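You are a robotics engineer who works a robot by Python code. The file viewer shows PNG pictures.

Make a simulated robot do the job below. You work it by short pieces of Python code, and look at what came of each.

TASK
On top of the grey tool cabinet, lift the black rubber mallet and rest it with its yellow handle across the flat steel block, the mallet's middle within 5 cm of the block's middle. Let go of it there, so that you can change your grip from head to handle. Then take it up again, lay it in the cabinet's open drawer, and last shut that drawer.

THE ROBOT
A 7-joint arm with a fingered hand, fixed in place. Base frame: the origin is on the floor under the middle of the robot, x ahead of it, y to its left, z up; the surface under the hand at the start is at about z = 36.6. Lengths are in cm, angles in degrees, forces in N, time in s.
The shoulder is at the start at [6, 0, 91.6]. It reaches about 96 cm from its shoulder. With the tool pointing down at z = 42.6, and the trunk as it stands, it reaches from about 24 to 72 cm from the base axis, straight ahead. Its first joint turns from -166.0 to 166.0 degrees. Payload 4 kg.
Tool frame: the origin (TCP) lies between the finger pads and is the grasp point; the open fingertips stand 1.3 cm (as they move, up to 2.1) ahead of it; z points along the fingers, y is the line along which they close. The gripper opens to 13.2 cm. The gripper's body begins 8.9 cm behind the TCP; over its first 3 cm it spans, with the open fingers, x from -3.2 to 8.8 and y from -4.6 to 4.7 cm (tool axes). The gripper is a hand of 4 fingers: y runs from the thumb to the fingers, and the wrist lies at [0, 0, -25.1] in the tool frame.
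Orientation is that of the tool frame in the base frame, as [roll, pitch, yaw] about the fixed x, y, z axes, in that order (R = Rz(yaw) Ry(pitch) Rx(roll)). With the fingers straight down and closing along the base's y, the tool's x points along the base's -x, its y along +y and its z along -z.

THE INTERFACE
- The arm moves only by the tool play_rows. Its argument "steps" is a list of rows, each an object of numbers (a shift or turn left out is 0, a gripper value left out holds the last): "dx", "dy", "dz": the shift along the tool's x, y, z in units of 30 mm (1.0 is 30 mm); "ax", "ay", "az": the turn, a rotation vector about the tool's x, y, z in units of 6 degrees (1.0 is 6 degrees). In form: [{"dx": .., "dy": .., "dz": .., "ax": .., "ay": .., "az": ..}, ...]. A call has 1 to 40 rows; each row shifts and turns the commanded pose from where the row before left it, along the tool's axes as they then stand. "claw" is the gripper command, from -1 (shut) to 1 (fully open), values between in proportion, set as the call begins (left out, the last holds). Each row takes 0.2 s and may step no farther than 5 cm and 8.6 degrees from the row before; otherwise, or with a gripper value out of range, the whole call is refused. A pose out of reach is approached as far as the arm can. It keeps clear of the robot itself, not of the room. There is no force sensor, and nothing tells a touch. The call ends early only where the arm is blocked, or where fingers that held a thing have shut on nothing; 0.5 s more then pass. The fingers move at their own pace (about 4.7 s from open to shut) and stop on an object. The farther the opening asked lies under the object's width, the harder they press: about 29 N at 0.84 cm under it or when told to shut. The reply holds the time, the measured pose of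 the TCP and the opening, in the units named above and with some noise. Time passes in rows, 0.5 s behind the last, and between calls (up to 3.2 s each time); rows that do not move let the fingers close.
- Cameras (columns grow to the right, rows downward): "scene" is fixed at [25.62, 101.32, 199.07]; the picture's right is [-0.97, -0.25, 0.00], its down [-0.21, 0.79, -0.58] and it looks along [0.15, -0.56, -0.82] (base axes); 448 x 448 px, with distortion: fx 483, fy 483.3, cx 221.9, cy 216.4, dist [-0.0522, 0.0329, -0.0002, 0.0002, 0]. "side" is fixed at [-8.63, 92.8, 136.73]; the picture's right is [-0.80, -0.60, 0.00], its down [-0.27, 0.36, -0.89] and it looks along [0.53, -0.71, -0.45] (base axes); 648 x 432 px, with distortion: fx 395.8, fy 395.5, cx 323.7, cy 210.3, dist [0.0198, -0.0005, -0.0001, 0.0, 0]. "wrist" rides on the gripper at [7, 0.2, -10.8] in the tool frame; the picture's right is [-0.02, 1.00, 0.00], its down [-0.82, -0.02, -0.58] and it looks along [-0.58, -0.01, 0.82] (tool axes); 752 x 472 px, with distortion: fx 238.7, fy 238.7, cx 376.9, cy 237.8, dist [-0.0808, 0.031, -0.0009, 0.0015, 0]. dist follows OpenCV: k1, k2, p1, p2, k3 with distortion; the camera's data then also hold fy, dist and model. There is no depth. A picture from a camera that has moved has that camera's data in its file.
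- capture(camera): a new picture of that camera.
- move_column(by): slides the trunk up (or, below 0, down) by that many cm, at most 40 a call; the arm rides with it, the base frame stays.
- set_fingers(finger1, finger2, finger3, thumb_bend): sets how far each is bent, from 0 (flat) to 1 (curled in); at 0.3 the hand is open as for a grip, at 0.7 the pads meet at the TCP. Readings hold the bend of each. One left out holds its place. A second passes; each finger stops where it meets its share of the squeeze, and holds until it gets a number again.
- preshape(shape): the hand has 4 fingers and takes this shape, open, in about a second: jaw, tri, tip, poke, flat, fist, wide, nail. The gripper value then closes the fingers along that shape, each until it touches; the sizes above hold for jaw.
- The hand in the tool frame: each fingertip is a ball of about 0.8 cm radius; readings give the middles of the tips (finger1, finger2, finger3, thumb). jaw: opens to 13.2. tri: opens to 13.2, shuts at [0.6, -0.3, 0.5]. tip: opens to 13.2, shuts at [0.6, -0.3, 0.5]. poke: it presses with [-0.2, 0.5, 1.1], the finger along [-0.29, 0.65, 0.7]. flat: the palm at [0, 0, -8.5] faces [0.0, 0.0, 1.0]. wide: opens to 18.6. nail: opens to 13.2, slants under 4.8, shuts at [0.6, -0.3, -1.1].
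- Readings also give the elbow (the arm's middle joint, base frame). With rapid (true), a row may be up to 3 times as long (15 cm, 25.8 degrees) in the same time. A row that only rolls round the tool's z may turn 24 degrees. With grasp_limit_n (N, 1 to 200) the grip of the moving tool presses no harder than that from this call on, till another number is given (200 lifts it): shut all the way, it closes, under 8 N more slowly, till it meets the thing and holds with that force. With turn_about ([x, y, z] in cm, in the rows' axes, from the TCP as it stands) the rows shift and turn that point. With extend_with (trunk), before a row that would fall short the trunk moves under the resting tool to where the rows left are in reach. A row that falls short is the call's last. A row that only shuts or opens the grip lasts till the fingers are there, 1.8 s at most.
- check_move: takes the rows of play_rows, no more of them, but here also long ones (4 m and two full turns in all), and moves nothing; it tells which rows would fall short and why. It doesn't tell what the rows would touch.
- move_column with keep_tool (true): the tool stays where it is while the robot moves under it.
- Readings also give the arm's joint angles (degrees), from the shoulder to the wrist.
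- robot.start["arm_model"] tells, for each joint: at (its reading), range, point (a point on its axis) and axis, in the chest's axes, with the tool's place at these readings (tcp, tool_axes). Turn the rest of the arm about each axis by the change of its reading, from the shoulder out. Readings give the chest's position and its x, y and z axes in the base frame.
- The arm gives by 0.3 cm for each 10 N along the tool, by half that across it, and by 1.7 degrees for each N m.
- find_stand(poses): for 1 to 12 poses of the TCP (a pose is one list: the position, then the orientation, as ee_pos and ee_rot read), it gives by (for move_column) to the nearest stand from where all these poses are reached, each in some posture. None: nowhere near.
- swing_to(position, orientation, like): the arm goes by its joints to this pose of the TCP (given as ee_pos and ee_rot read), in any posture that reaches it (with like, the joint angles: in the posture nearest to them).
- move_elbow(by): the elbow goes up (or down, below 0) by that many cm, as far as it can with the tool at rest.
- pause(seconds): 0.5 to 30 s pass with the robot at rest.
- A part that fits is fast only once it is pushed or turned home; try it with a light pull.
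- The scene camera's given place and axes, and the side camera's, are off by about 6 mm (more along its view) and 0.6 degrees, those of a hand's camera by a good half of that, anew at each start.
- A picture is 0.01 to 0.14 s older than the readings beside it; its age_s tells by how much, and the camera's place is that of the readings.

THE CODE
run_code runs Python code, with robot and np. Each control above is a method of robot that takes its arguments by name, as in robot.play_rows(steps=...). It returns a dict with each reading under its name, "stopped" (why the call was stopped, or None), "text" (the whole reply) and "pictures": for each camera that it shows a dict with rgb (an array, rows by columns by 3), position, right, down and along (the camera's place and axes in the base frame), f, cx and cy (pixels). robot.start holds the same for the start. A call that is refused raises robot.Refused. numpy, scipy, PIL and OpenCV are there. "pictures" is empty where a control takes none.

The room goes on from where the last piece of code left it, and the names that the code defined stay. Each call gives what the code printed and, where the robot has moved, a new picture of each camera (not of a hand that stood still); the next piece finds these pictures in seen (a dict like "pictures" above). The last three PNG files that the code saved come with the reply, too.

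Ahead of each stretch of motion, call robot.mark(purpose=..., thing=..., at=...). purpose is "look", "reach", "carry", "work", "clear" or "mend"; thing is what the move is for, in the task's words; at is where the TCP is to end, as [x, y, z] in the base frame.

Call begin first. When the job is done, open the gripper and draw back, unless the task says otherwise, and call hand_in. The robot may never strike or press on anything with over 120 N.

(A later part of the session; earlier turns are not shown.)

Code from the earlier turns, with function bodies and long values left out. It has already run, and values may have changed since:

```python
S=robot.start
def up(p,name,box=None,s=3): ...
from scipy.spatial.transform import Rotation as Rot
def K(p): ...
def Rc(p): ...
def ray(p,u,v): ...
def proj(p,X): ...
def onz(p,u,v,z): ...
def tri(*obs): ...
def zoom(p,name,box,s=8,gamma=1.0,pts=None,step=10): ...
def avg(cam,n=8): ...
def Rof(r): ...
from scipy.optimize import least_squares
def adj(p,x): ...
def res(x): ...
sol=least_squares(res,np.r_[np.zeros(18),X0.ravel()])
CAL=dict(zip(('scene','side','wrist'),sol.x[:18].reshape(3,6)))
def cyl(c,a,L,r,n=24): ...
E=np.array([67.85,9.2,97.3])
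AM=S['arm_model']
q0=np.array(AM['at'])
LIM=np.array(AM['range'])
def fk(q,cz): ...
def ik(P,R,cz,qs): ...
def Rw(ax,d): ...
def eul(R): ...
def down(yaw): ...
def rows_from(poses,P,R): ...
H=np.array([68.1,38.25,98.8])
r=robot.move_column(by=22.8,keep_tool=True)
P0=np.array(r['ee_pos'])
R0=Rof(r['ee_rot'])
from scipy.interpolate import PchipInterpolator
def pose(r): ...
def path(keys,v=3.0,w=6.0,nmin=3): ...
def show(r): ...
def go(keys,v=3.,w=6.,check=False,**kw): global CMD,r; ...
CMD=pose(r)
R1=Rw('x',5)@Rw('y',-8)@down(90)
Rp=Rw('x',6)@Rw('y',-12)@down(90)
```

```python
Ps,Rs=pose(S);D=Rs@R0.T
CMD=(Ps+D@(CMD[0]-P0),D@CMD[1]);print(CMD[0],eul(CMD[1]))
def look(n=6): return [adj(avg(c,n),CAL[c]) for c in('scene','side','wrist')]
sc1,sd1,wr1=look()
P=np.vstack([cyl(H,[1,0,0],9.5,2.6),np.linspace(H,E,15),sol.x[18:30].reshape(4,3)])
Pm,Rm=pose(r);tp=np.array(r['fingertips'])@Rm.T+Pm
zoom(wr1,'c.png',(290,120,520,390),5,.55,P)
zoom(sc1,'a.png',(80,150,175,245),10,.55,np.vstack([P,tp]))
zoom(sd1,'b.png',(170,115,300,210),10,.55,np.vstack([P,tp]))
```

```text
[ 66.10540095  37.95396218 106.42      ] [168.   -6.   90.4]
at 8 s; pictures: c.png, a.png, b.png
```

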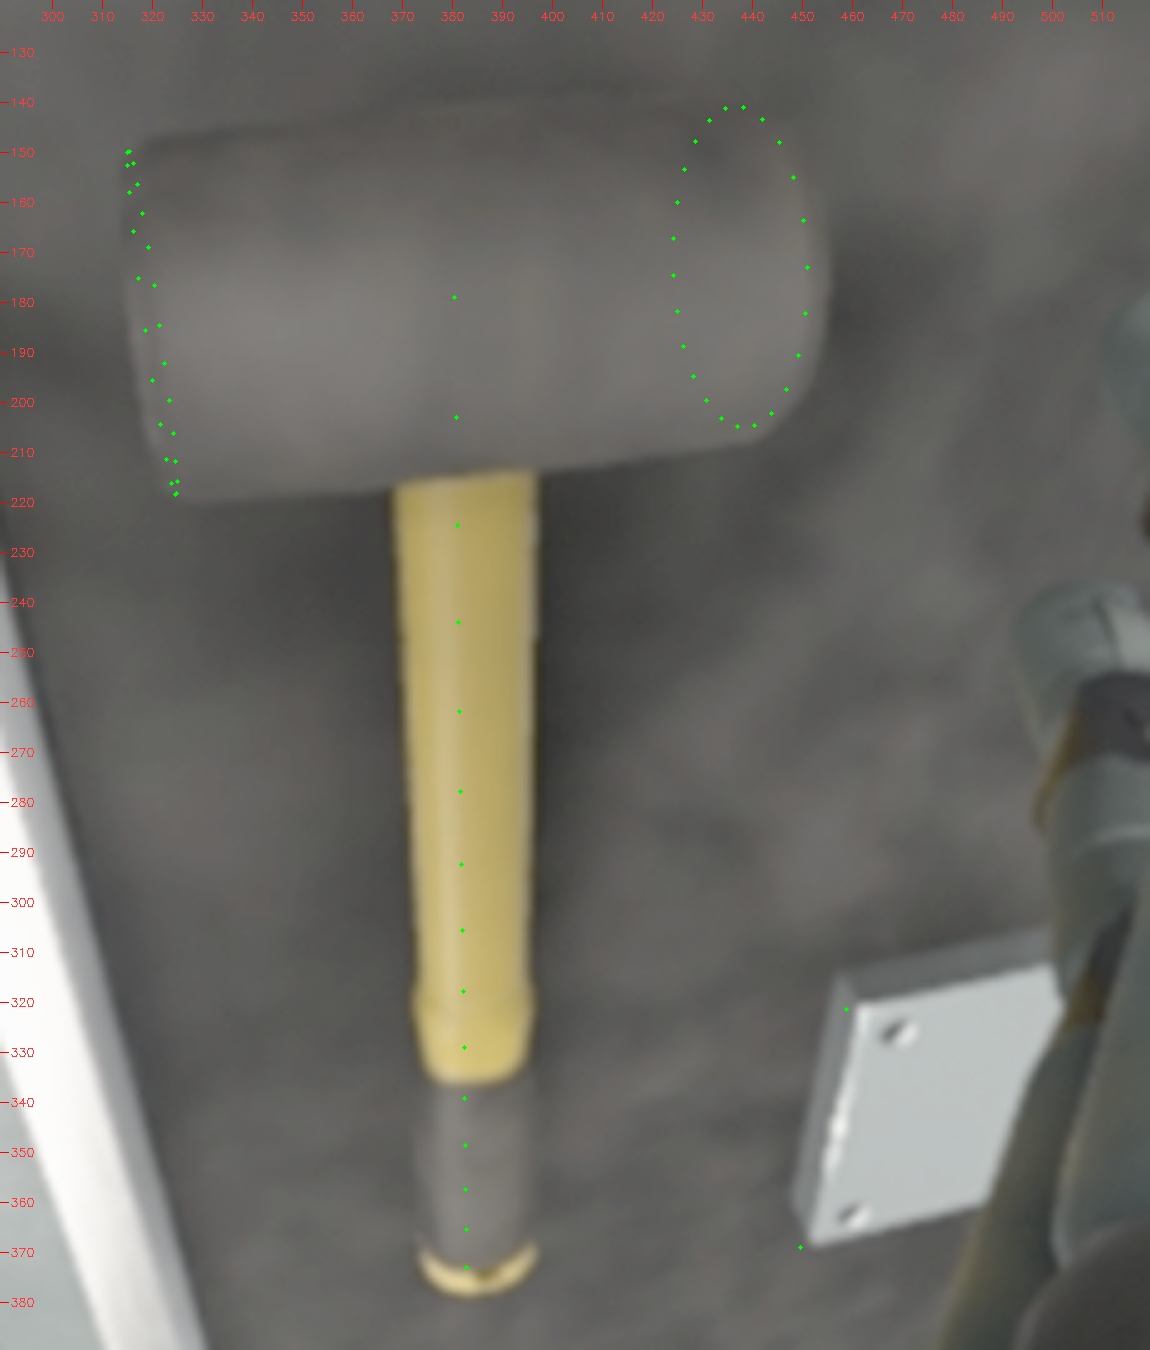

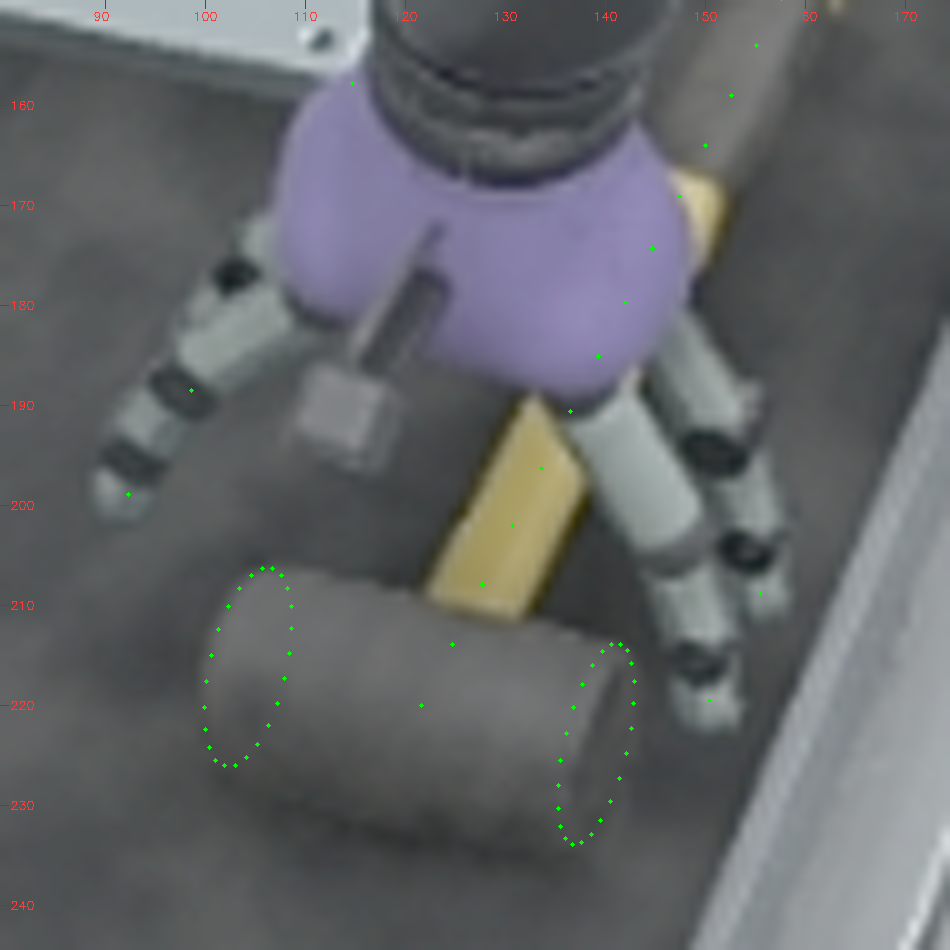

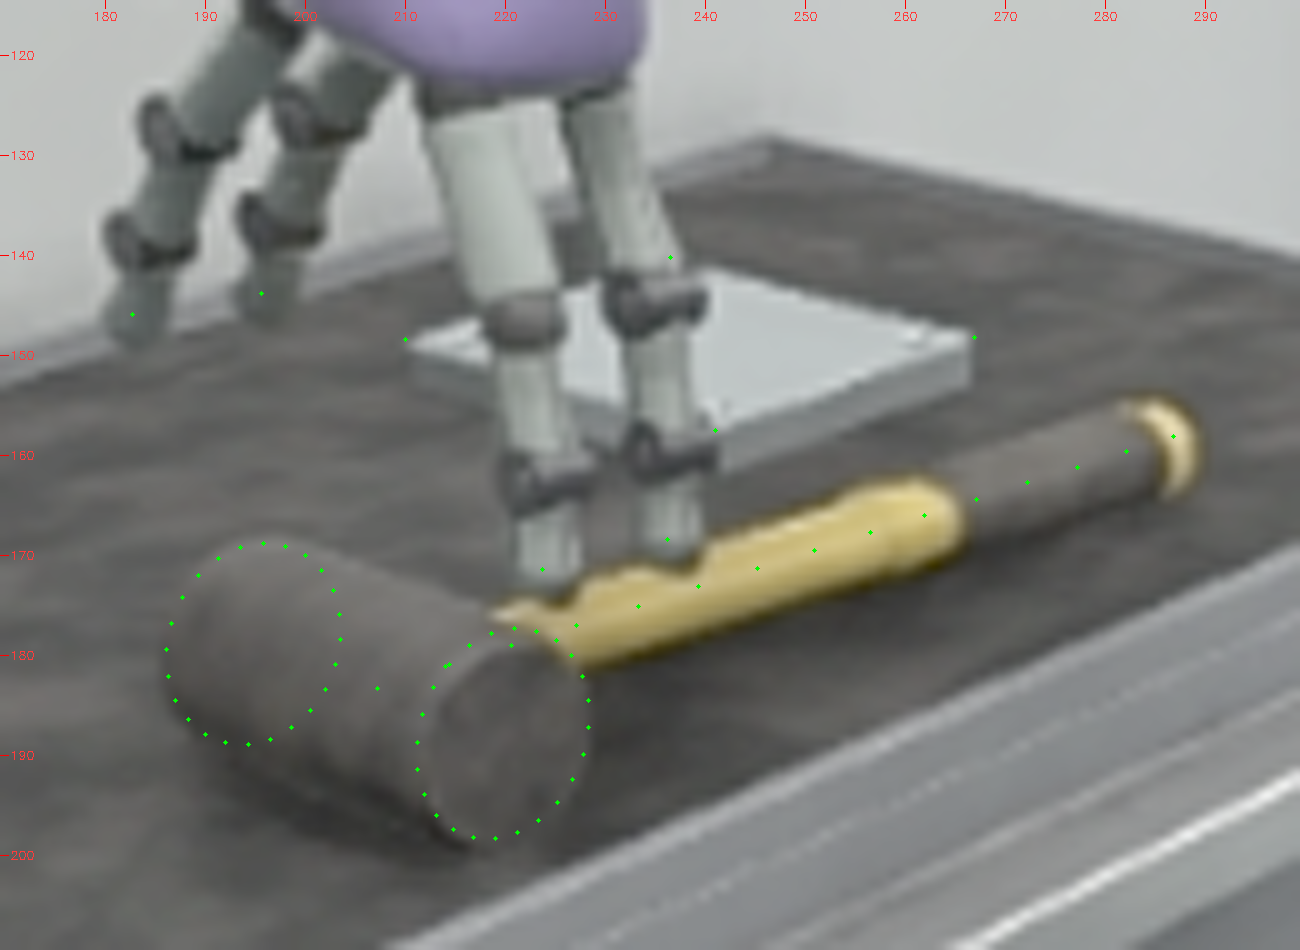

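```python
H=np.array([68.2,38.2,98.8]);E=np.array([68.0,9.3,97.4])
R1=Rw('x',4.5)@Rw('y',-8)@down(89.6);P1=H-R1[:,2]*1.1+[0,0,-.15]
Rmid=Rw('x',5)@Rw('y',-9.5)@down(89.8)
robot.mark(purpose="reach",thing="black rubber mallet (head)",at=P1.round(1).tolist())
go([(P1+[-.5,-.05,3.3],Rmid),(P1,R1)],v=1.8)
if np.linalg.norm(pose(r)[0]-P1)<.4:
    r=robot.play_rows(steps=[{}],claw=-1,grasp_limit_n=25);show(r)
```

```text
7 rows; cmd [68.05 38.11 99.74] [172.   -4.6  89.6]
stopped None t 9.5 [68.32, 38.15, 99.79] [172.0, -4.5, 89.4] gap 13.19 bend [0.3, 0.3, 0.3, 0.3] 
 tips [[1.83, 7.39, 0.51], [-1.84, 7.37, 0.51], [-1.85, -7.43, 0.49], [1.8, -7.41, 0.5]] 
 q [-32.8, 67.9, -4.9, 28.7, 4.3, 74.3, 31.3] chest [0.05, 0.07, 114.2] elbow [36.14, 19.08, 124.69]
 tips base [[75.73, 39.86, 100.46], [75.67, 36.2, 100.16], [61.01, 36.5, 98.13], [61.07, 40.14, 98.41]]
stopped None t 12.0 [68.32, 38.13, 99.78] [172.3, -4.6, 89.7] gap 9.36 bend [0.43, 0.43, 0.4, 0.41] 
 tips [[1.81, 5.11, 0.55], [-1.76, 5.33, 0.49], [-1.81, -5.74, 0.59], [1.74, -5.83, 0.54]] 
 q [-32.7, 68.0, -4.8, 28.4, 4.3, 74.6, 31.2] chest [0.07, 0.07, 114.2] elbow [36.49, 19.07, 124.89]
 tips base [[73.47, 39.9, 100.06], [73.66, 36.33, 99.87], [62.7, 36.46, 98.29], [62.62, 40.0, 98.61]]
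at 12 s; pictures: scene, wrist, side
```

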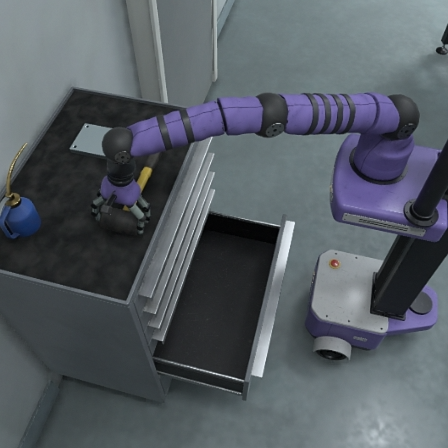

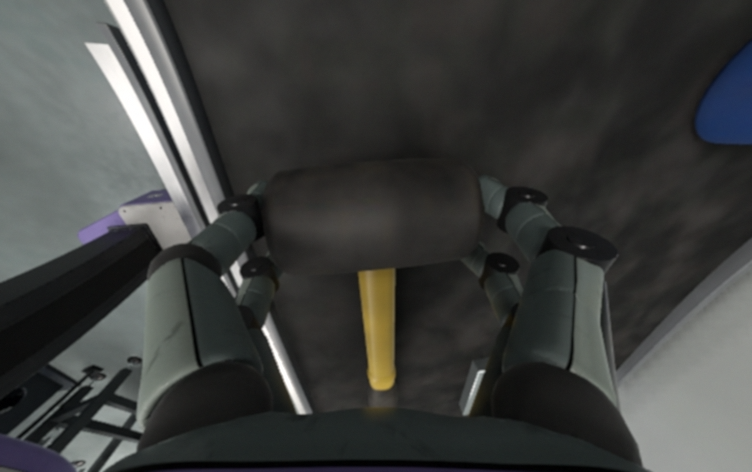

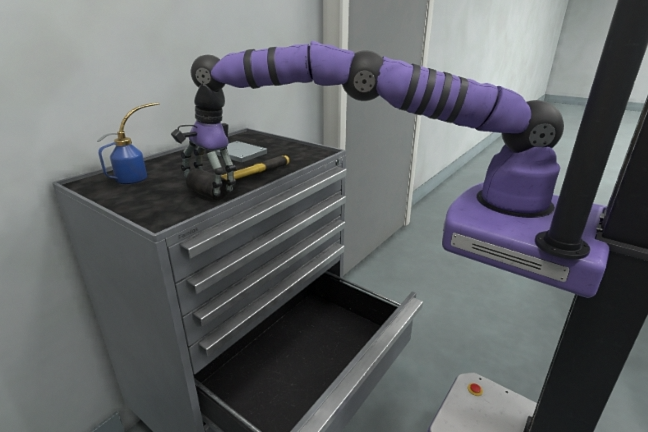

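```python
sc2,sd2,wr2=look(4)
Pg,Rg=pose(r);H=np.array([68.15,38.2,98.8])
Ht=Rg.T@(H-Pg);Et=Rg.T@(E-Pg);At=Rg.T@np.array([1,-.005,0])
robot.mark(purpose="carry",thing="black rubber mallet",at=[72.3,11.9,99.8])
go([(P1+[-.3,-.3,1.6],Rw('x',-1)@R1),(np.array([66.3,33.5,106.0]),Rw('z',8)@Rw('x',-4)@R1)],v=2)
sc3,sd3,wr3=look(4)
def model(r):
    P,R=pose(r);return np.vstack([cyl(P+R@Ht,R@At,9.5,2.7),np.linspace(P+R@Ht,P+R@Et,15)])
zoom(wr3,'c.png',(220,120,560,420),4,.55,model(r))
zoom(sc3,'a.png',(80,110,185,235),8,.55,model(r))
zoom(sd3,'b.png',(170,100,310,210),9,.55,model(r))
```

```text
7 rows; cmd [ 66.3  33.5 106. ] [172.   -0.6  97.6]
stopped None t 14.6 [66.28, 33.45, 106.17] [172.0, -0.7, 97.4] gap 9.31 bend [0.43, 0.43, 0.4, 0.42] 
 tips [[1.81, 5.11, 0.55], [-1.76, 5.33, 0.49], [-1.81, -5.74, 0.59], [1.74, -5.83, 0.54]] 
 q [-31.7, 55.0, -4.8, 43.9, 1.6, 73.5, 21.4] chest [0.07, 0.07, 114.2] elbow [33.6, 16.83, 132.12]
 tips base [[71.14, 35.9, 106.36], [71.81, 32.39, 106.41], [60.96, 30.95, 104.76], [60.4, 34.46, 104.85]]
at 15 s; pictures: scene, wrist, side, c.png, a.png, b.png
```

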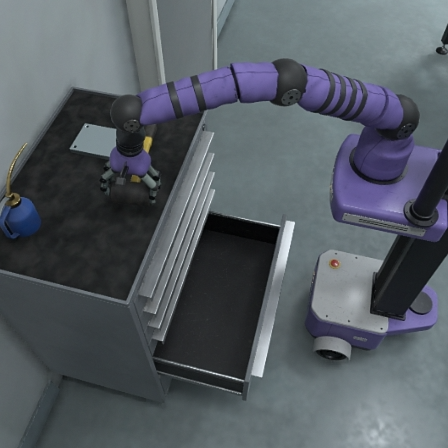

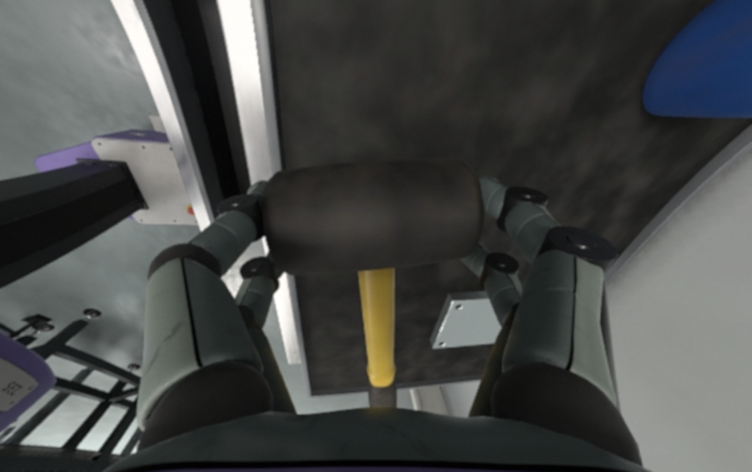

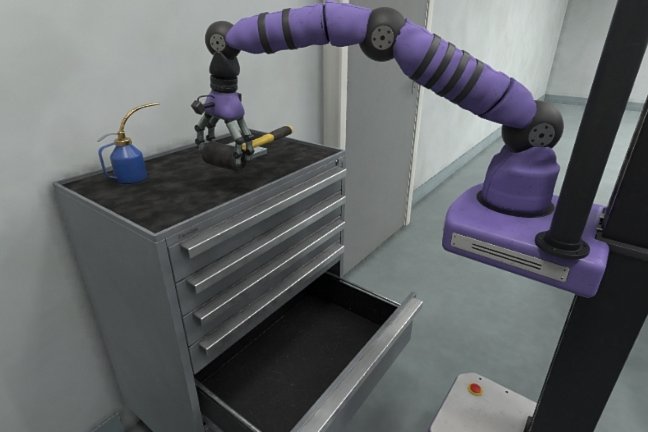

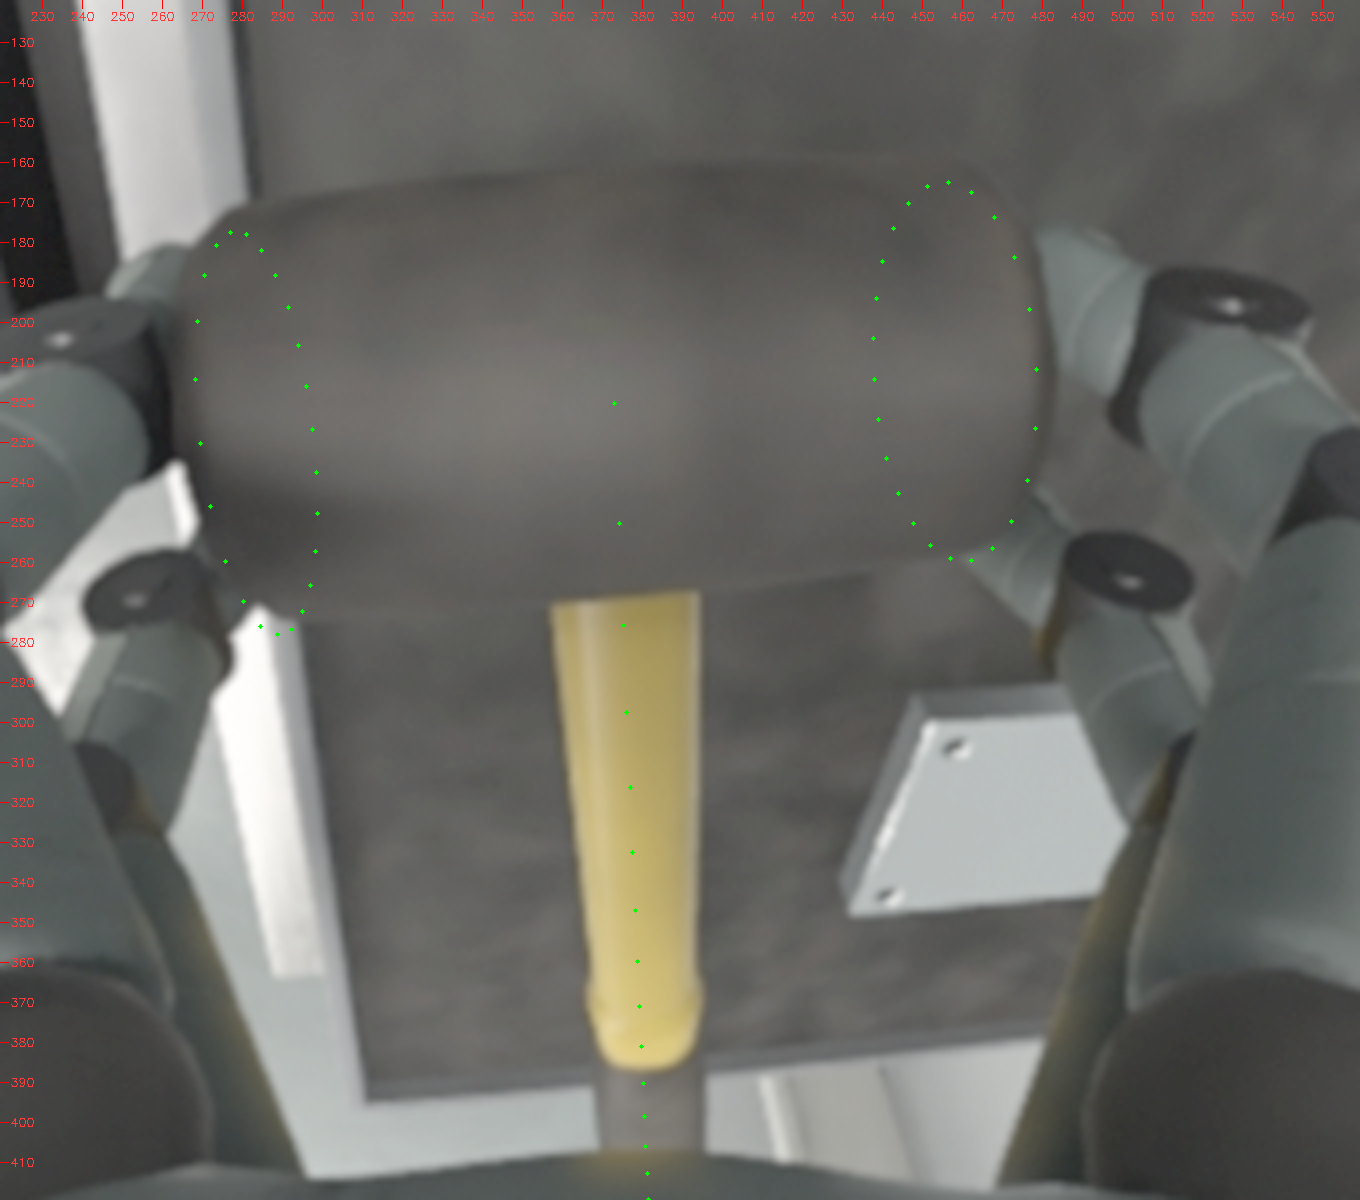

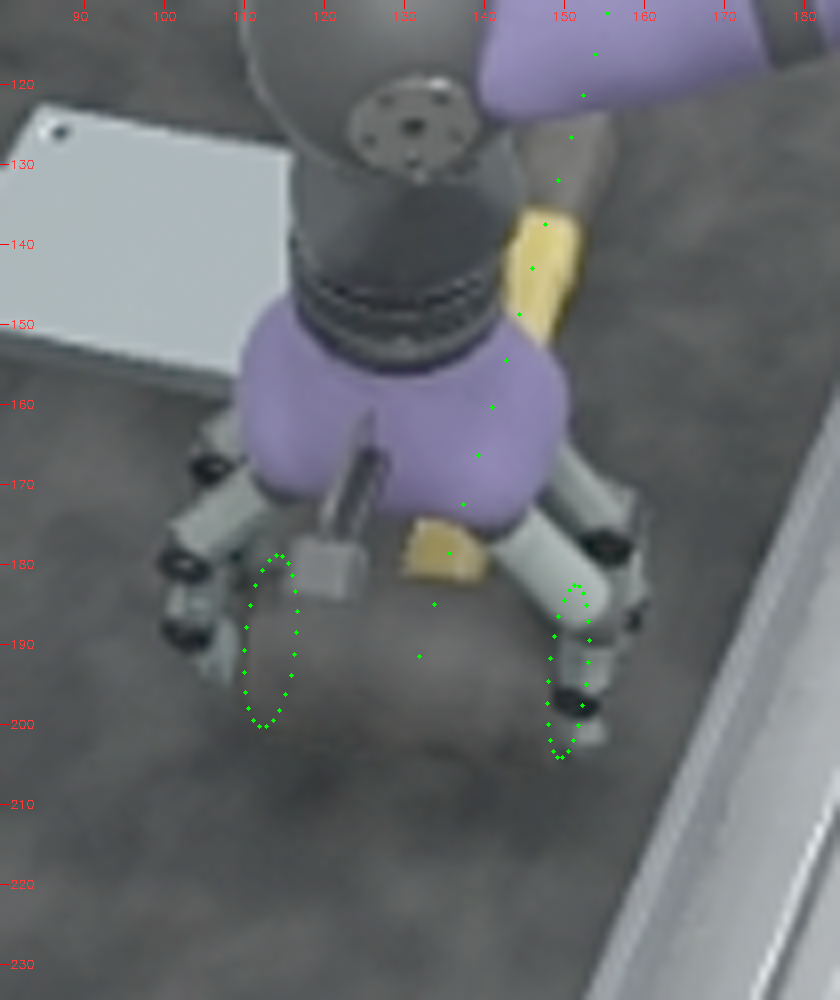

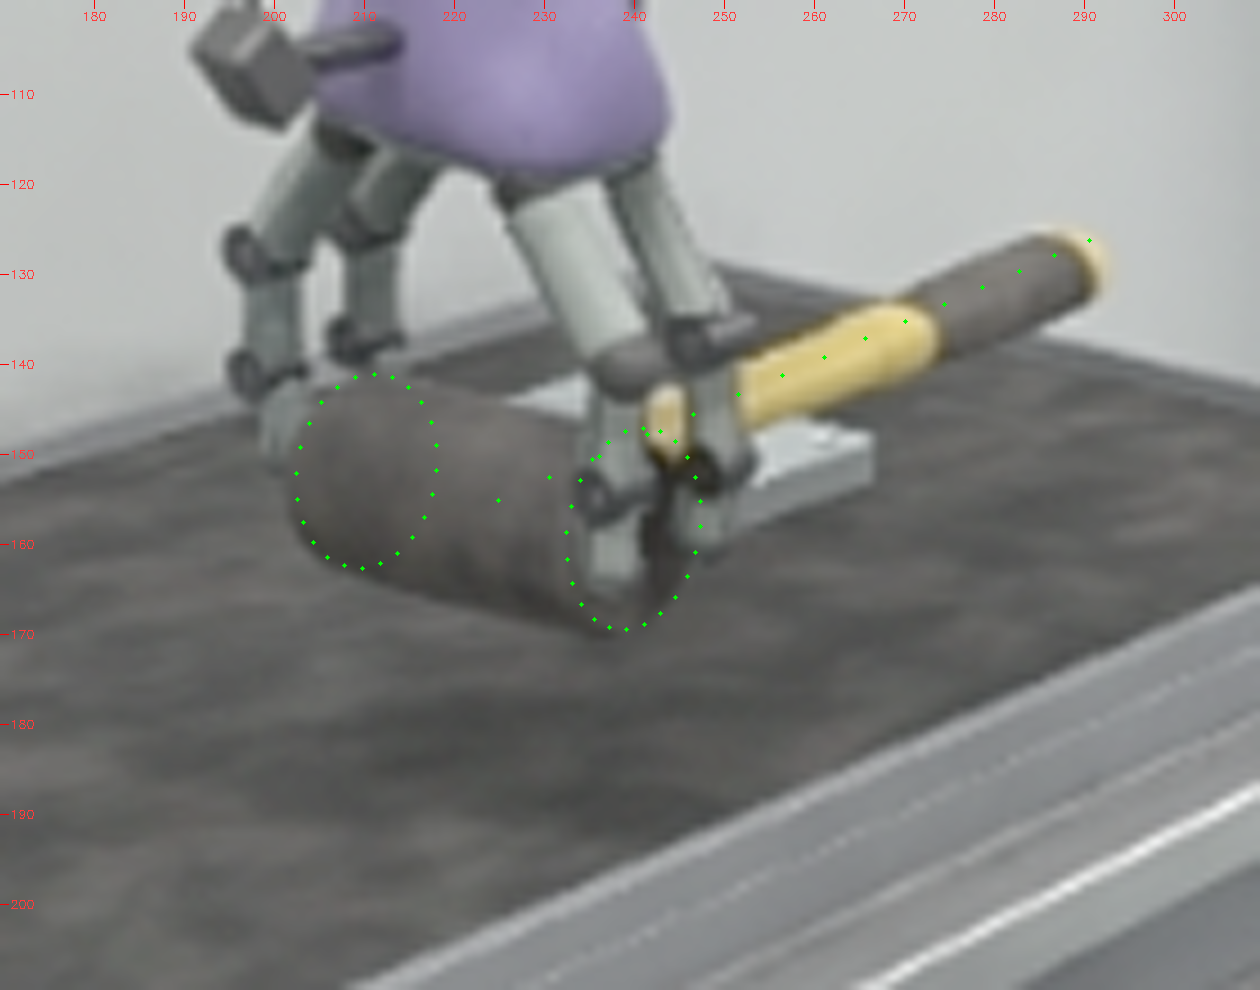

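```python
Rl=Rw('x',-4.3)@R1
R2=Rw('z',90)@Rl;H2=np.array([72.3,12.1,98.8]);P2=H2-R2@Ht;print(P2)
robot.mark(purpose="carry",thing="black rubber mallet",at=P2.round(1).tolist())
go([(np.array([68.8,21,106.0]),Rw('z',57)@Rl),(P2+[-.6,.8,3.0],Rw('z',88)@Rl),(P2+[0,0,.9],R2),(P2,R2)],v=1.7,w=6)
sc3,sd3,wr3=look(4)
zoom(wr3,'c.png',(220,120,560,420),4,.55,model(r))
zoom(sc3,'a.png',(40,95,185,195),8,.55,model(r))
zoom(sd3,'b.png',(180,100,320,190),9,.55,model(r))
```

```text
[72.29582147 12.26527798 99.78329331]
19 rows; cmd [72.3  12.27 99.78] [172.   -0.3 179.6]
stopped None t 19.0 [72.24, 12.26, 99.85] [172.0, -0.1, 179.6] gap 9.3 bend [0.43, 0.43, 0.4, 0.42] 
 tips [[1.81, 5.11, 0.55], [-1.76, 5.33, 0.49], [-1.81, -5.74, 0.59], [1.74, -5.83, 0.54]] 
 q [-2.1, 60.8, 15.2, 44.2, -5.6, 74.6, -78.7] chest [0.09, 0.07, 114.2] elbow [39.85, 1.97, 129.39]
 tips base [[70.47, 17.41, 100.02], [74.04, 17.59, 100.1], [74.01, 6.65, 98.46], [70.46, 6.57, 98.51]]
at 19 s; pictures: scene, wrist, side, c.png, a.png, b.png
```

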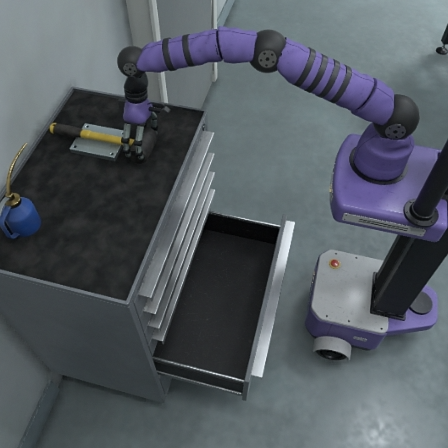

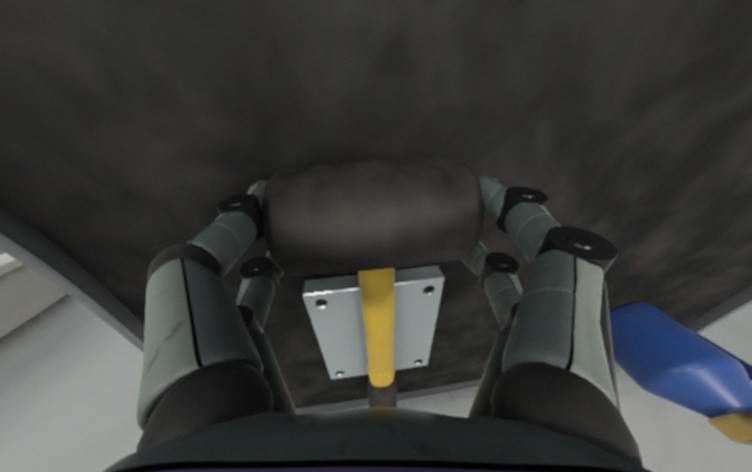

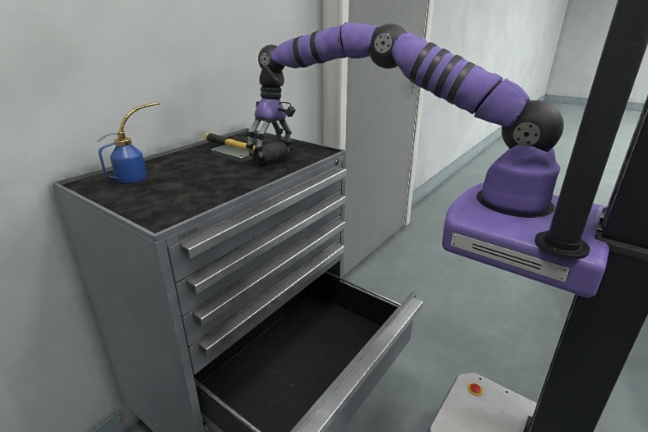

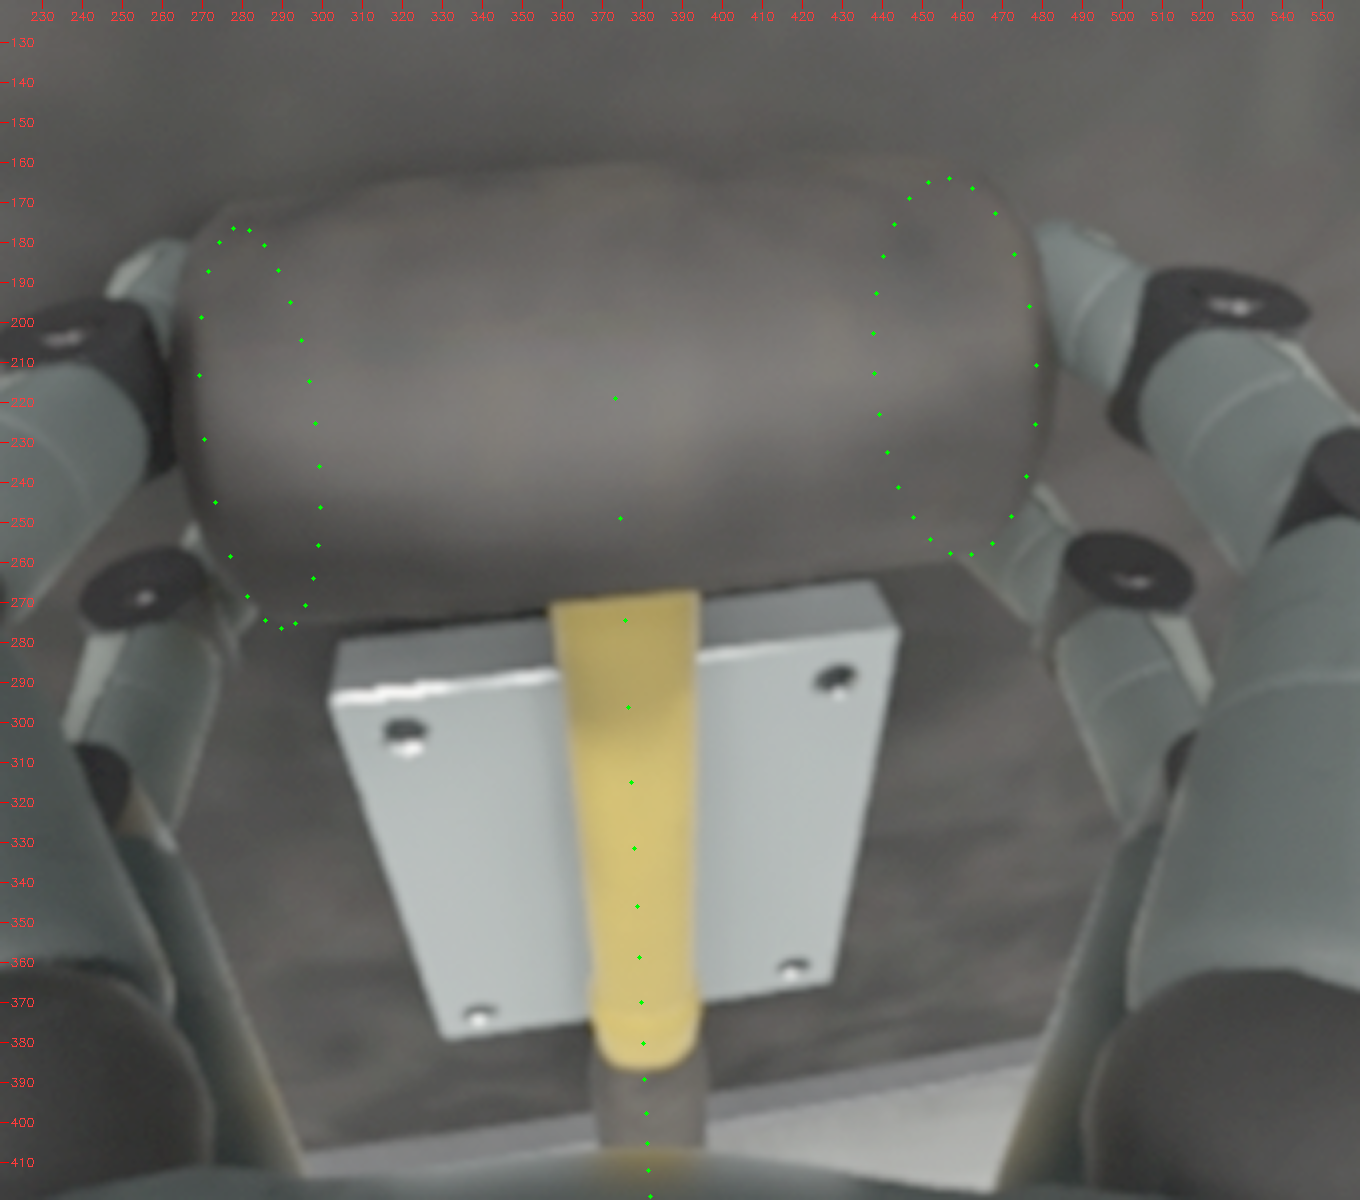

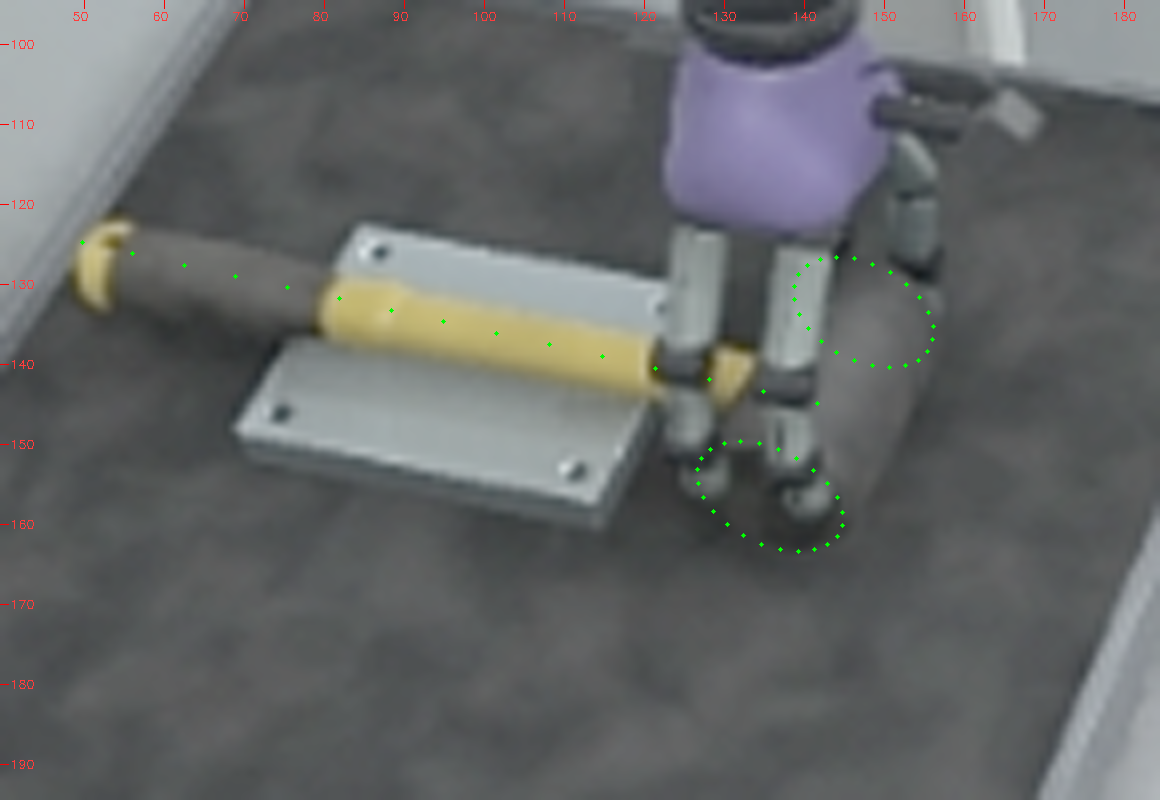

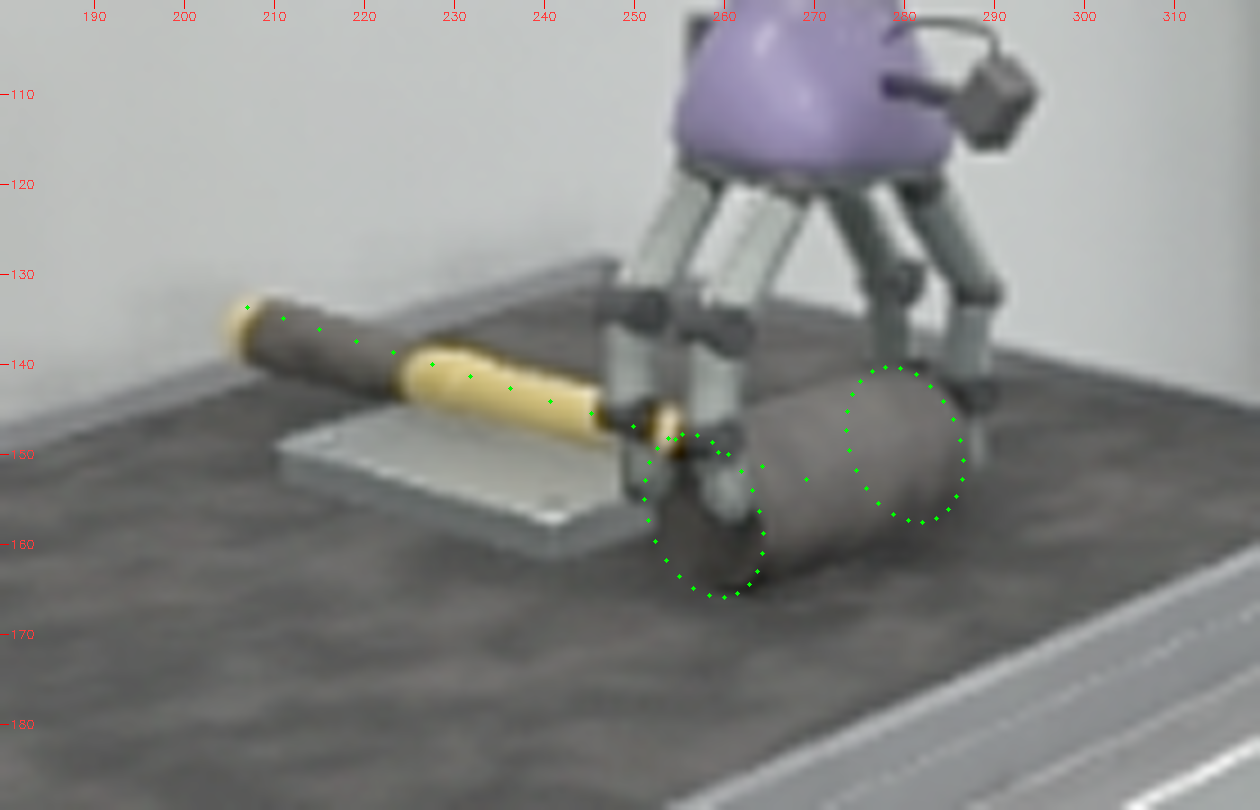

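```python
R3=Rw('y',-12.5)@down(179.7)
Pu=np.array([76.6,12.1,106.0]);Ru=Rw('y',-13.5)@down(179.7)
robot.mark(purpose="clear",thing="black rubber mallet",at=Pu.tolist())
r=robot.play_rows(steps=[{}],claw=0.85);show(r)
if r['finger_gap']>11.5:
    go([(P2+[.5,-.2,2.6],Rw('y',-3)@Rw('x',-2)@R2),(Pu,Ru)],v=2)
sc4,sd4,wr4=look(6)
P=np.vstack([cyl(H2,[0,1,0],9.5,2.7),np.linspace(H2,H2+[29,0,0],15),sol.x[18:30].reshape(4,3)])
zoom(wr4,'c.png',(260,80,500,380),4,.55,P)
zoom(sc4,'a.png',(40,95,185,195),8,.55,P)
zoom(sd4,'b.png',(180,100,320,190),9,.55,P)
```

```text
stopped None t 20.4 [72.38, 12.16, 100.09] [172.0, -0.1, 179.6] gap 12.27 bend [0.33, 0.33, 0.33, 0.33] 
 tips [[1.78, 6.91, 0.45], [-1.8, 6.81, 0.5], [-1.78, -6.9, 0.67], [1.73, -6.88, 0.47]] 
 q [-2.1, 60.9, 15.2, 43.8, -5.6, 74.9, -78.7] chest [0.06, 0.06, 114.2] elbow [40.09, 2.14, 129.0]
 tips base [[70.65, 19.08, 100.61], [74.23, 18.96, 100.54], [74.11, 5.41, 98.46], [70.6, 5.42, 98.67]]
7 rows; cmd [ 76.6  12.1 106. ] [179.9  13.5 179.7]
stopped None t 22.3 [76.52, 12.04, 106.05] [179.7, 13.5, 179.6] gap 12.2 bend [0.33, 0.33, 0.33, 0.33] 
 tips [[1.78, 6.91, 0.45], [-1.8, 6.81, 0.5], [-1.82, -6.92, 0.52], [1.73, -6.88, 0.47]] 
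 q [-6.7, 55.8, 10.5, 43.7, -12.1, 67.9, -74.8] chest [0.06, 0.06, 114.2] elbow [37.99, 4.73, 131.87]
 tips base [[74.93, 18.96, 105.23], [78.43, 18.84, 106.02], [78.37, 5.11, 105.93], [74.91, 5.17, 105.15]]
at 22 s; pictures: scene, wrist, side, c.png, a.png, b.png
```

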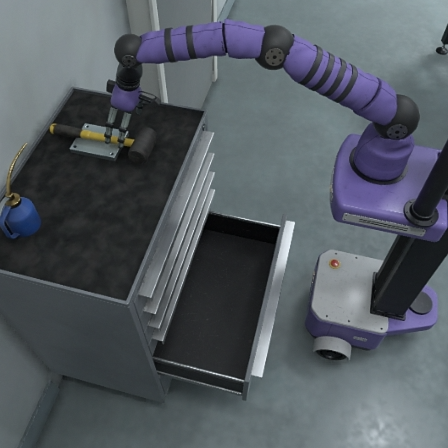

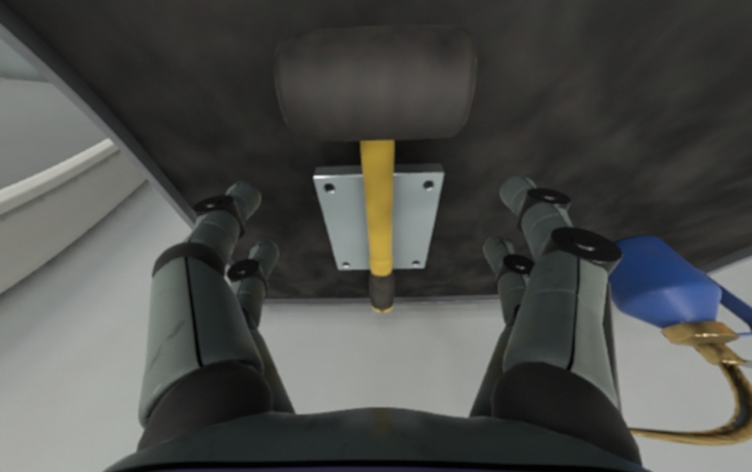

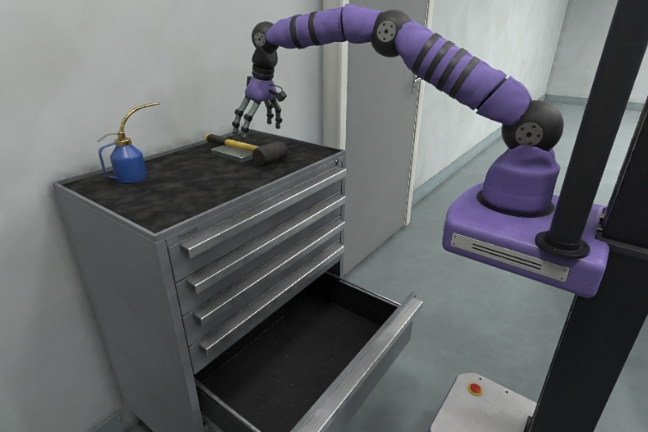

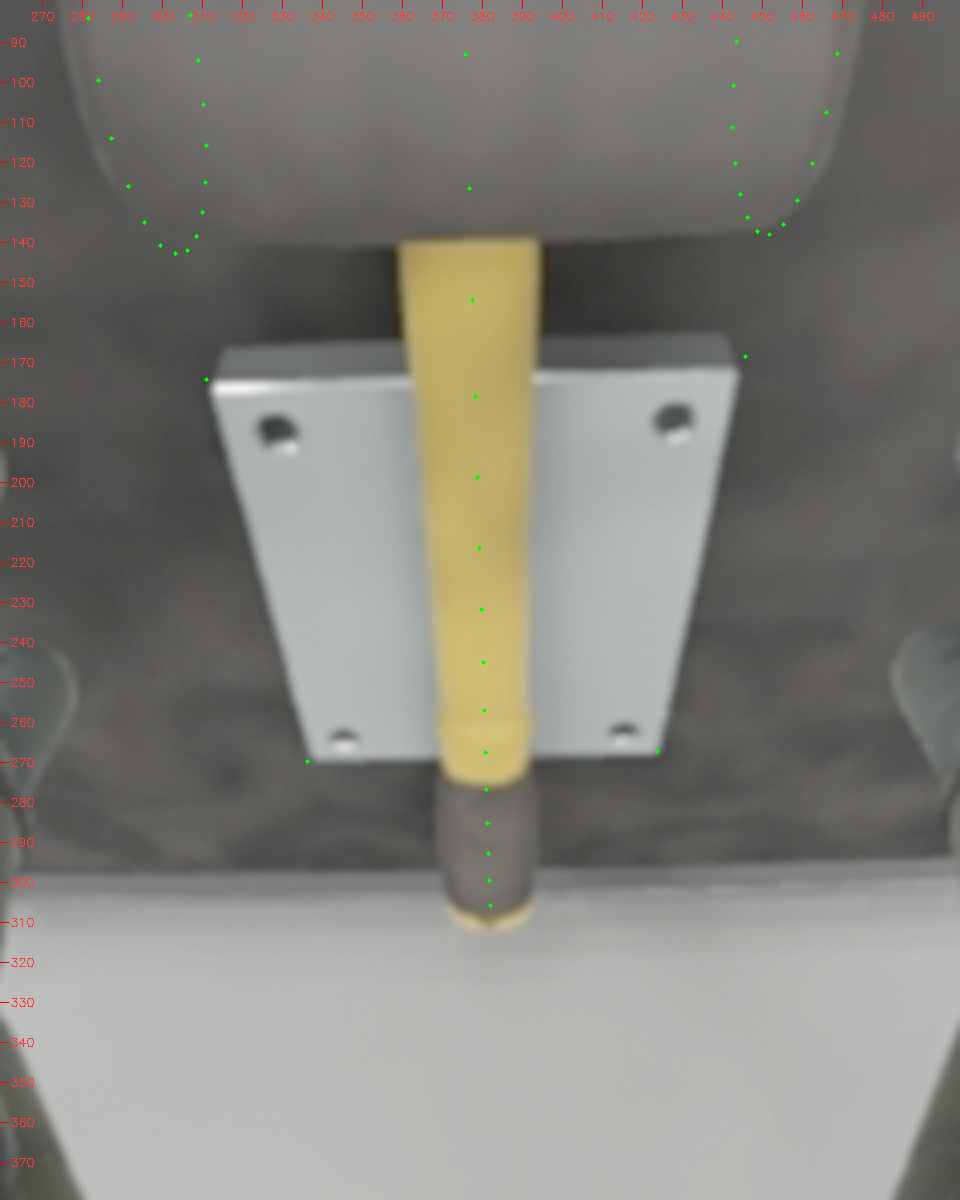

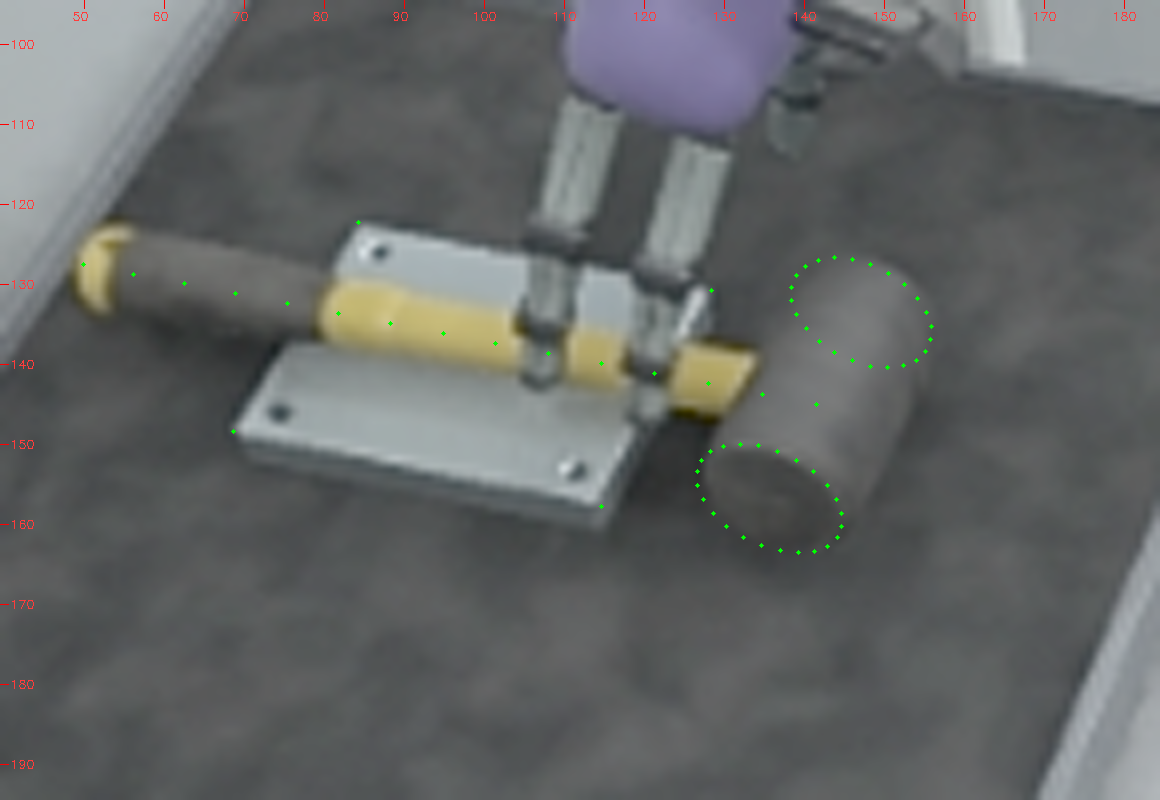

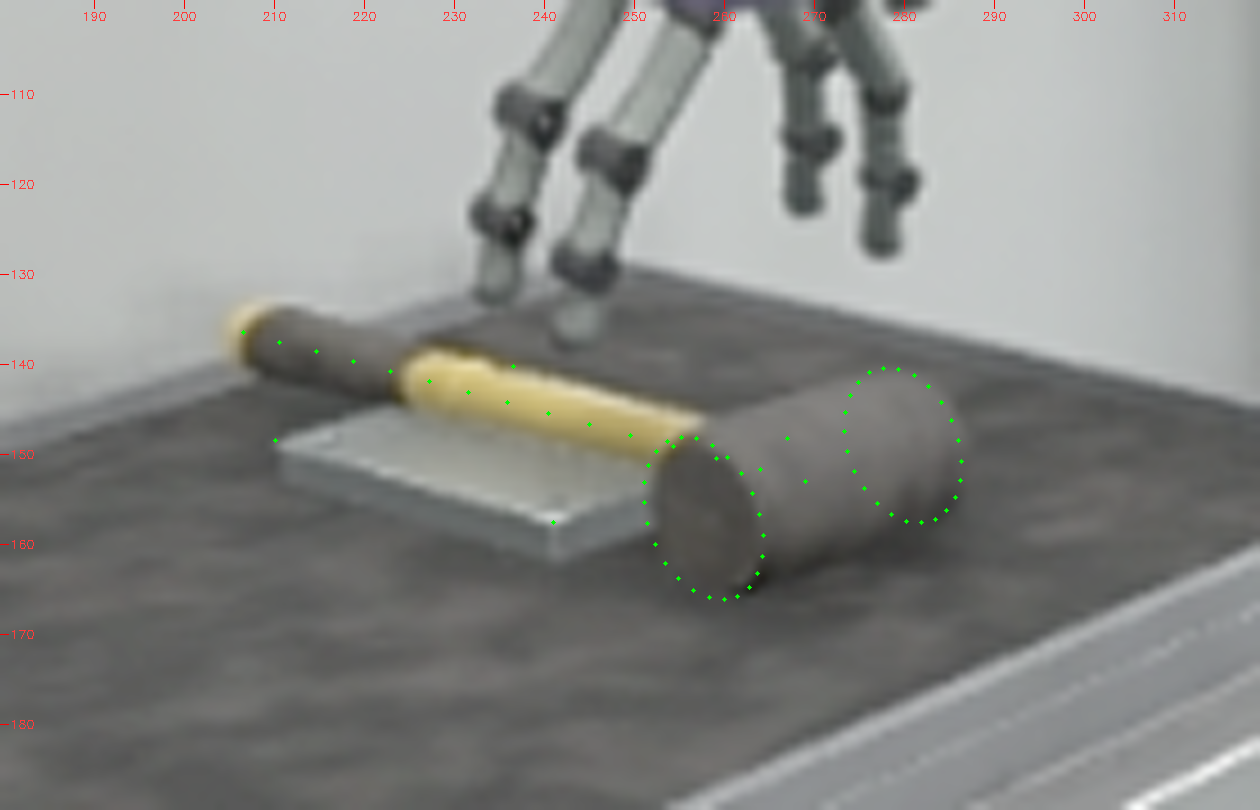

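```python
P3=np.array([78.85,12.08,98.7])
robot.mark(purpose="reach",thing="black rubber mallet (yellow handle)",at=P3.tolist())
go([(np.array([77.9,12.08,103.0]),Rw('y',-13.2)@down(179.7)),(P3,R3)],v=.8,claw=-0.25)
sc5,sd5,wr5=look(4)
zoom(wr5,'c.png',(200,0,560,380),3,.55,P)
zoom(sc5,'a.png',(80,105,165,175),12,.55)
zoom(sd5,'b.png',(210,105,300,175),12,.55)
```

```text
13 rows; cmd [78.85 12.08 98.7 ] [179.9  12.5 179.7]
stopped None t 25.1 [78.88, 12.14, 98.74] [179.9, 12.3, 179.8] gap 4.81 bend [0.55, 0.55, 0.55, 0.56] 
 tips [[1.79, 3.25, 0.46], [-1.77, 3.34, 0.45], [-1.81, -3.19, 0.56], [1.84, -3.22, 0.63]] 
 q [-7.3, 66.4, 10.1, 34.5, -12.5, 67.5, -75.7] chest [0.07, 0.06, 114.2] elbow [41.04, 5.21, 125.63]
 tips base [[77.24, 15.4, 97.91], [80.72, 15.47, 98.68], [80.76, 8.94, 98.57], [77.21, 8.93, 97.73]]
at 25 s; pictures: scene, wrist, side, c.png, a.png, b.png
```

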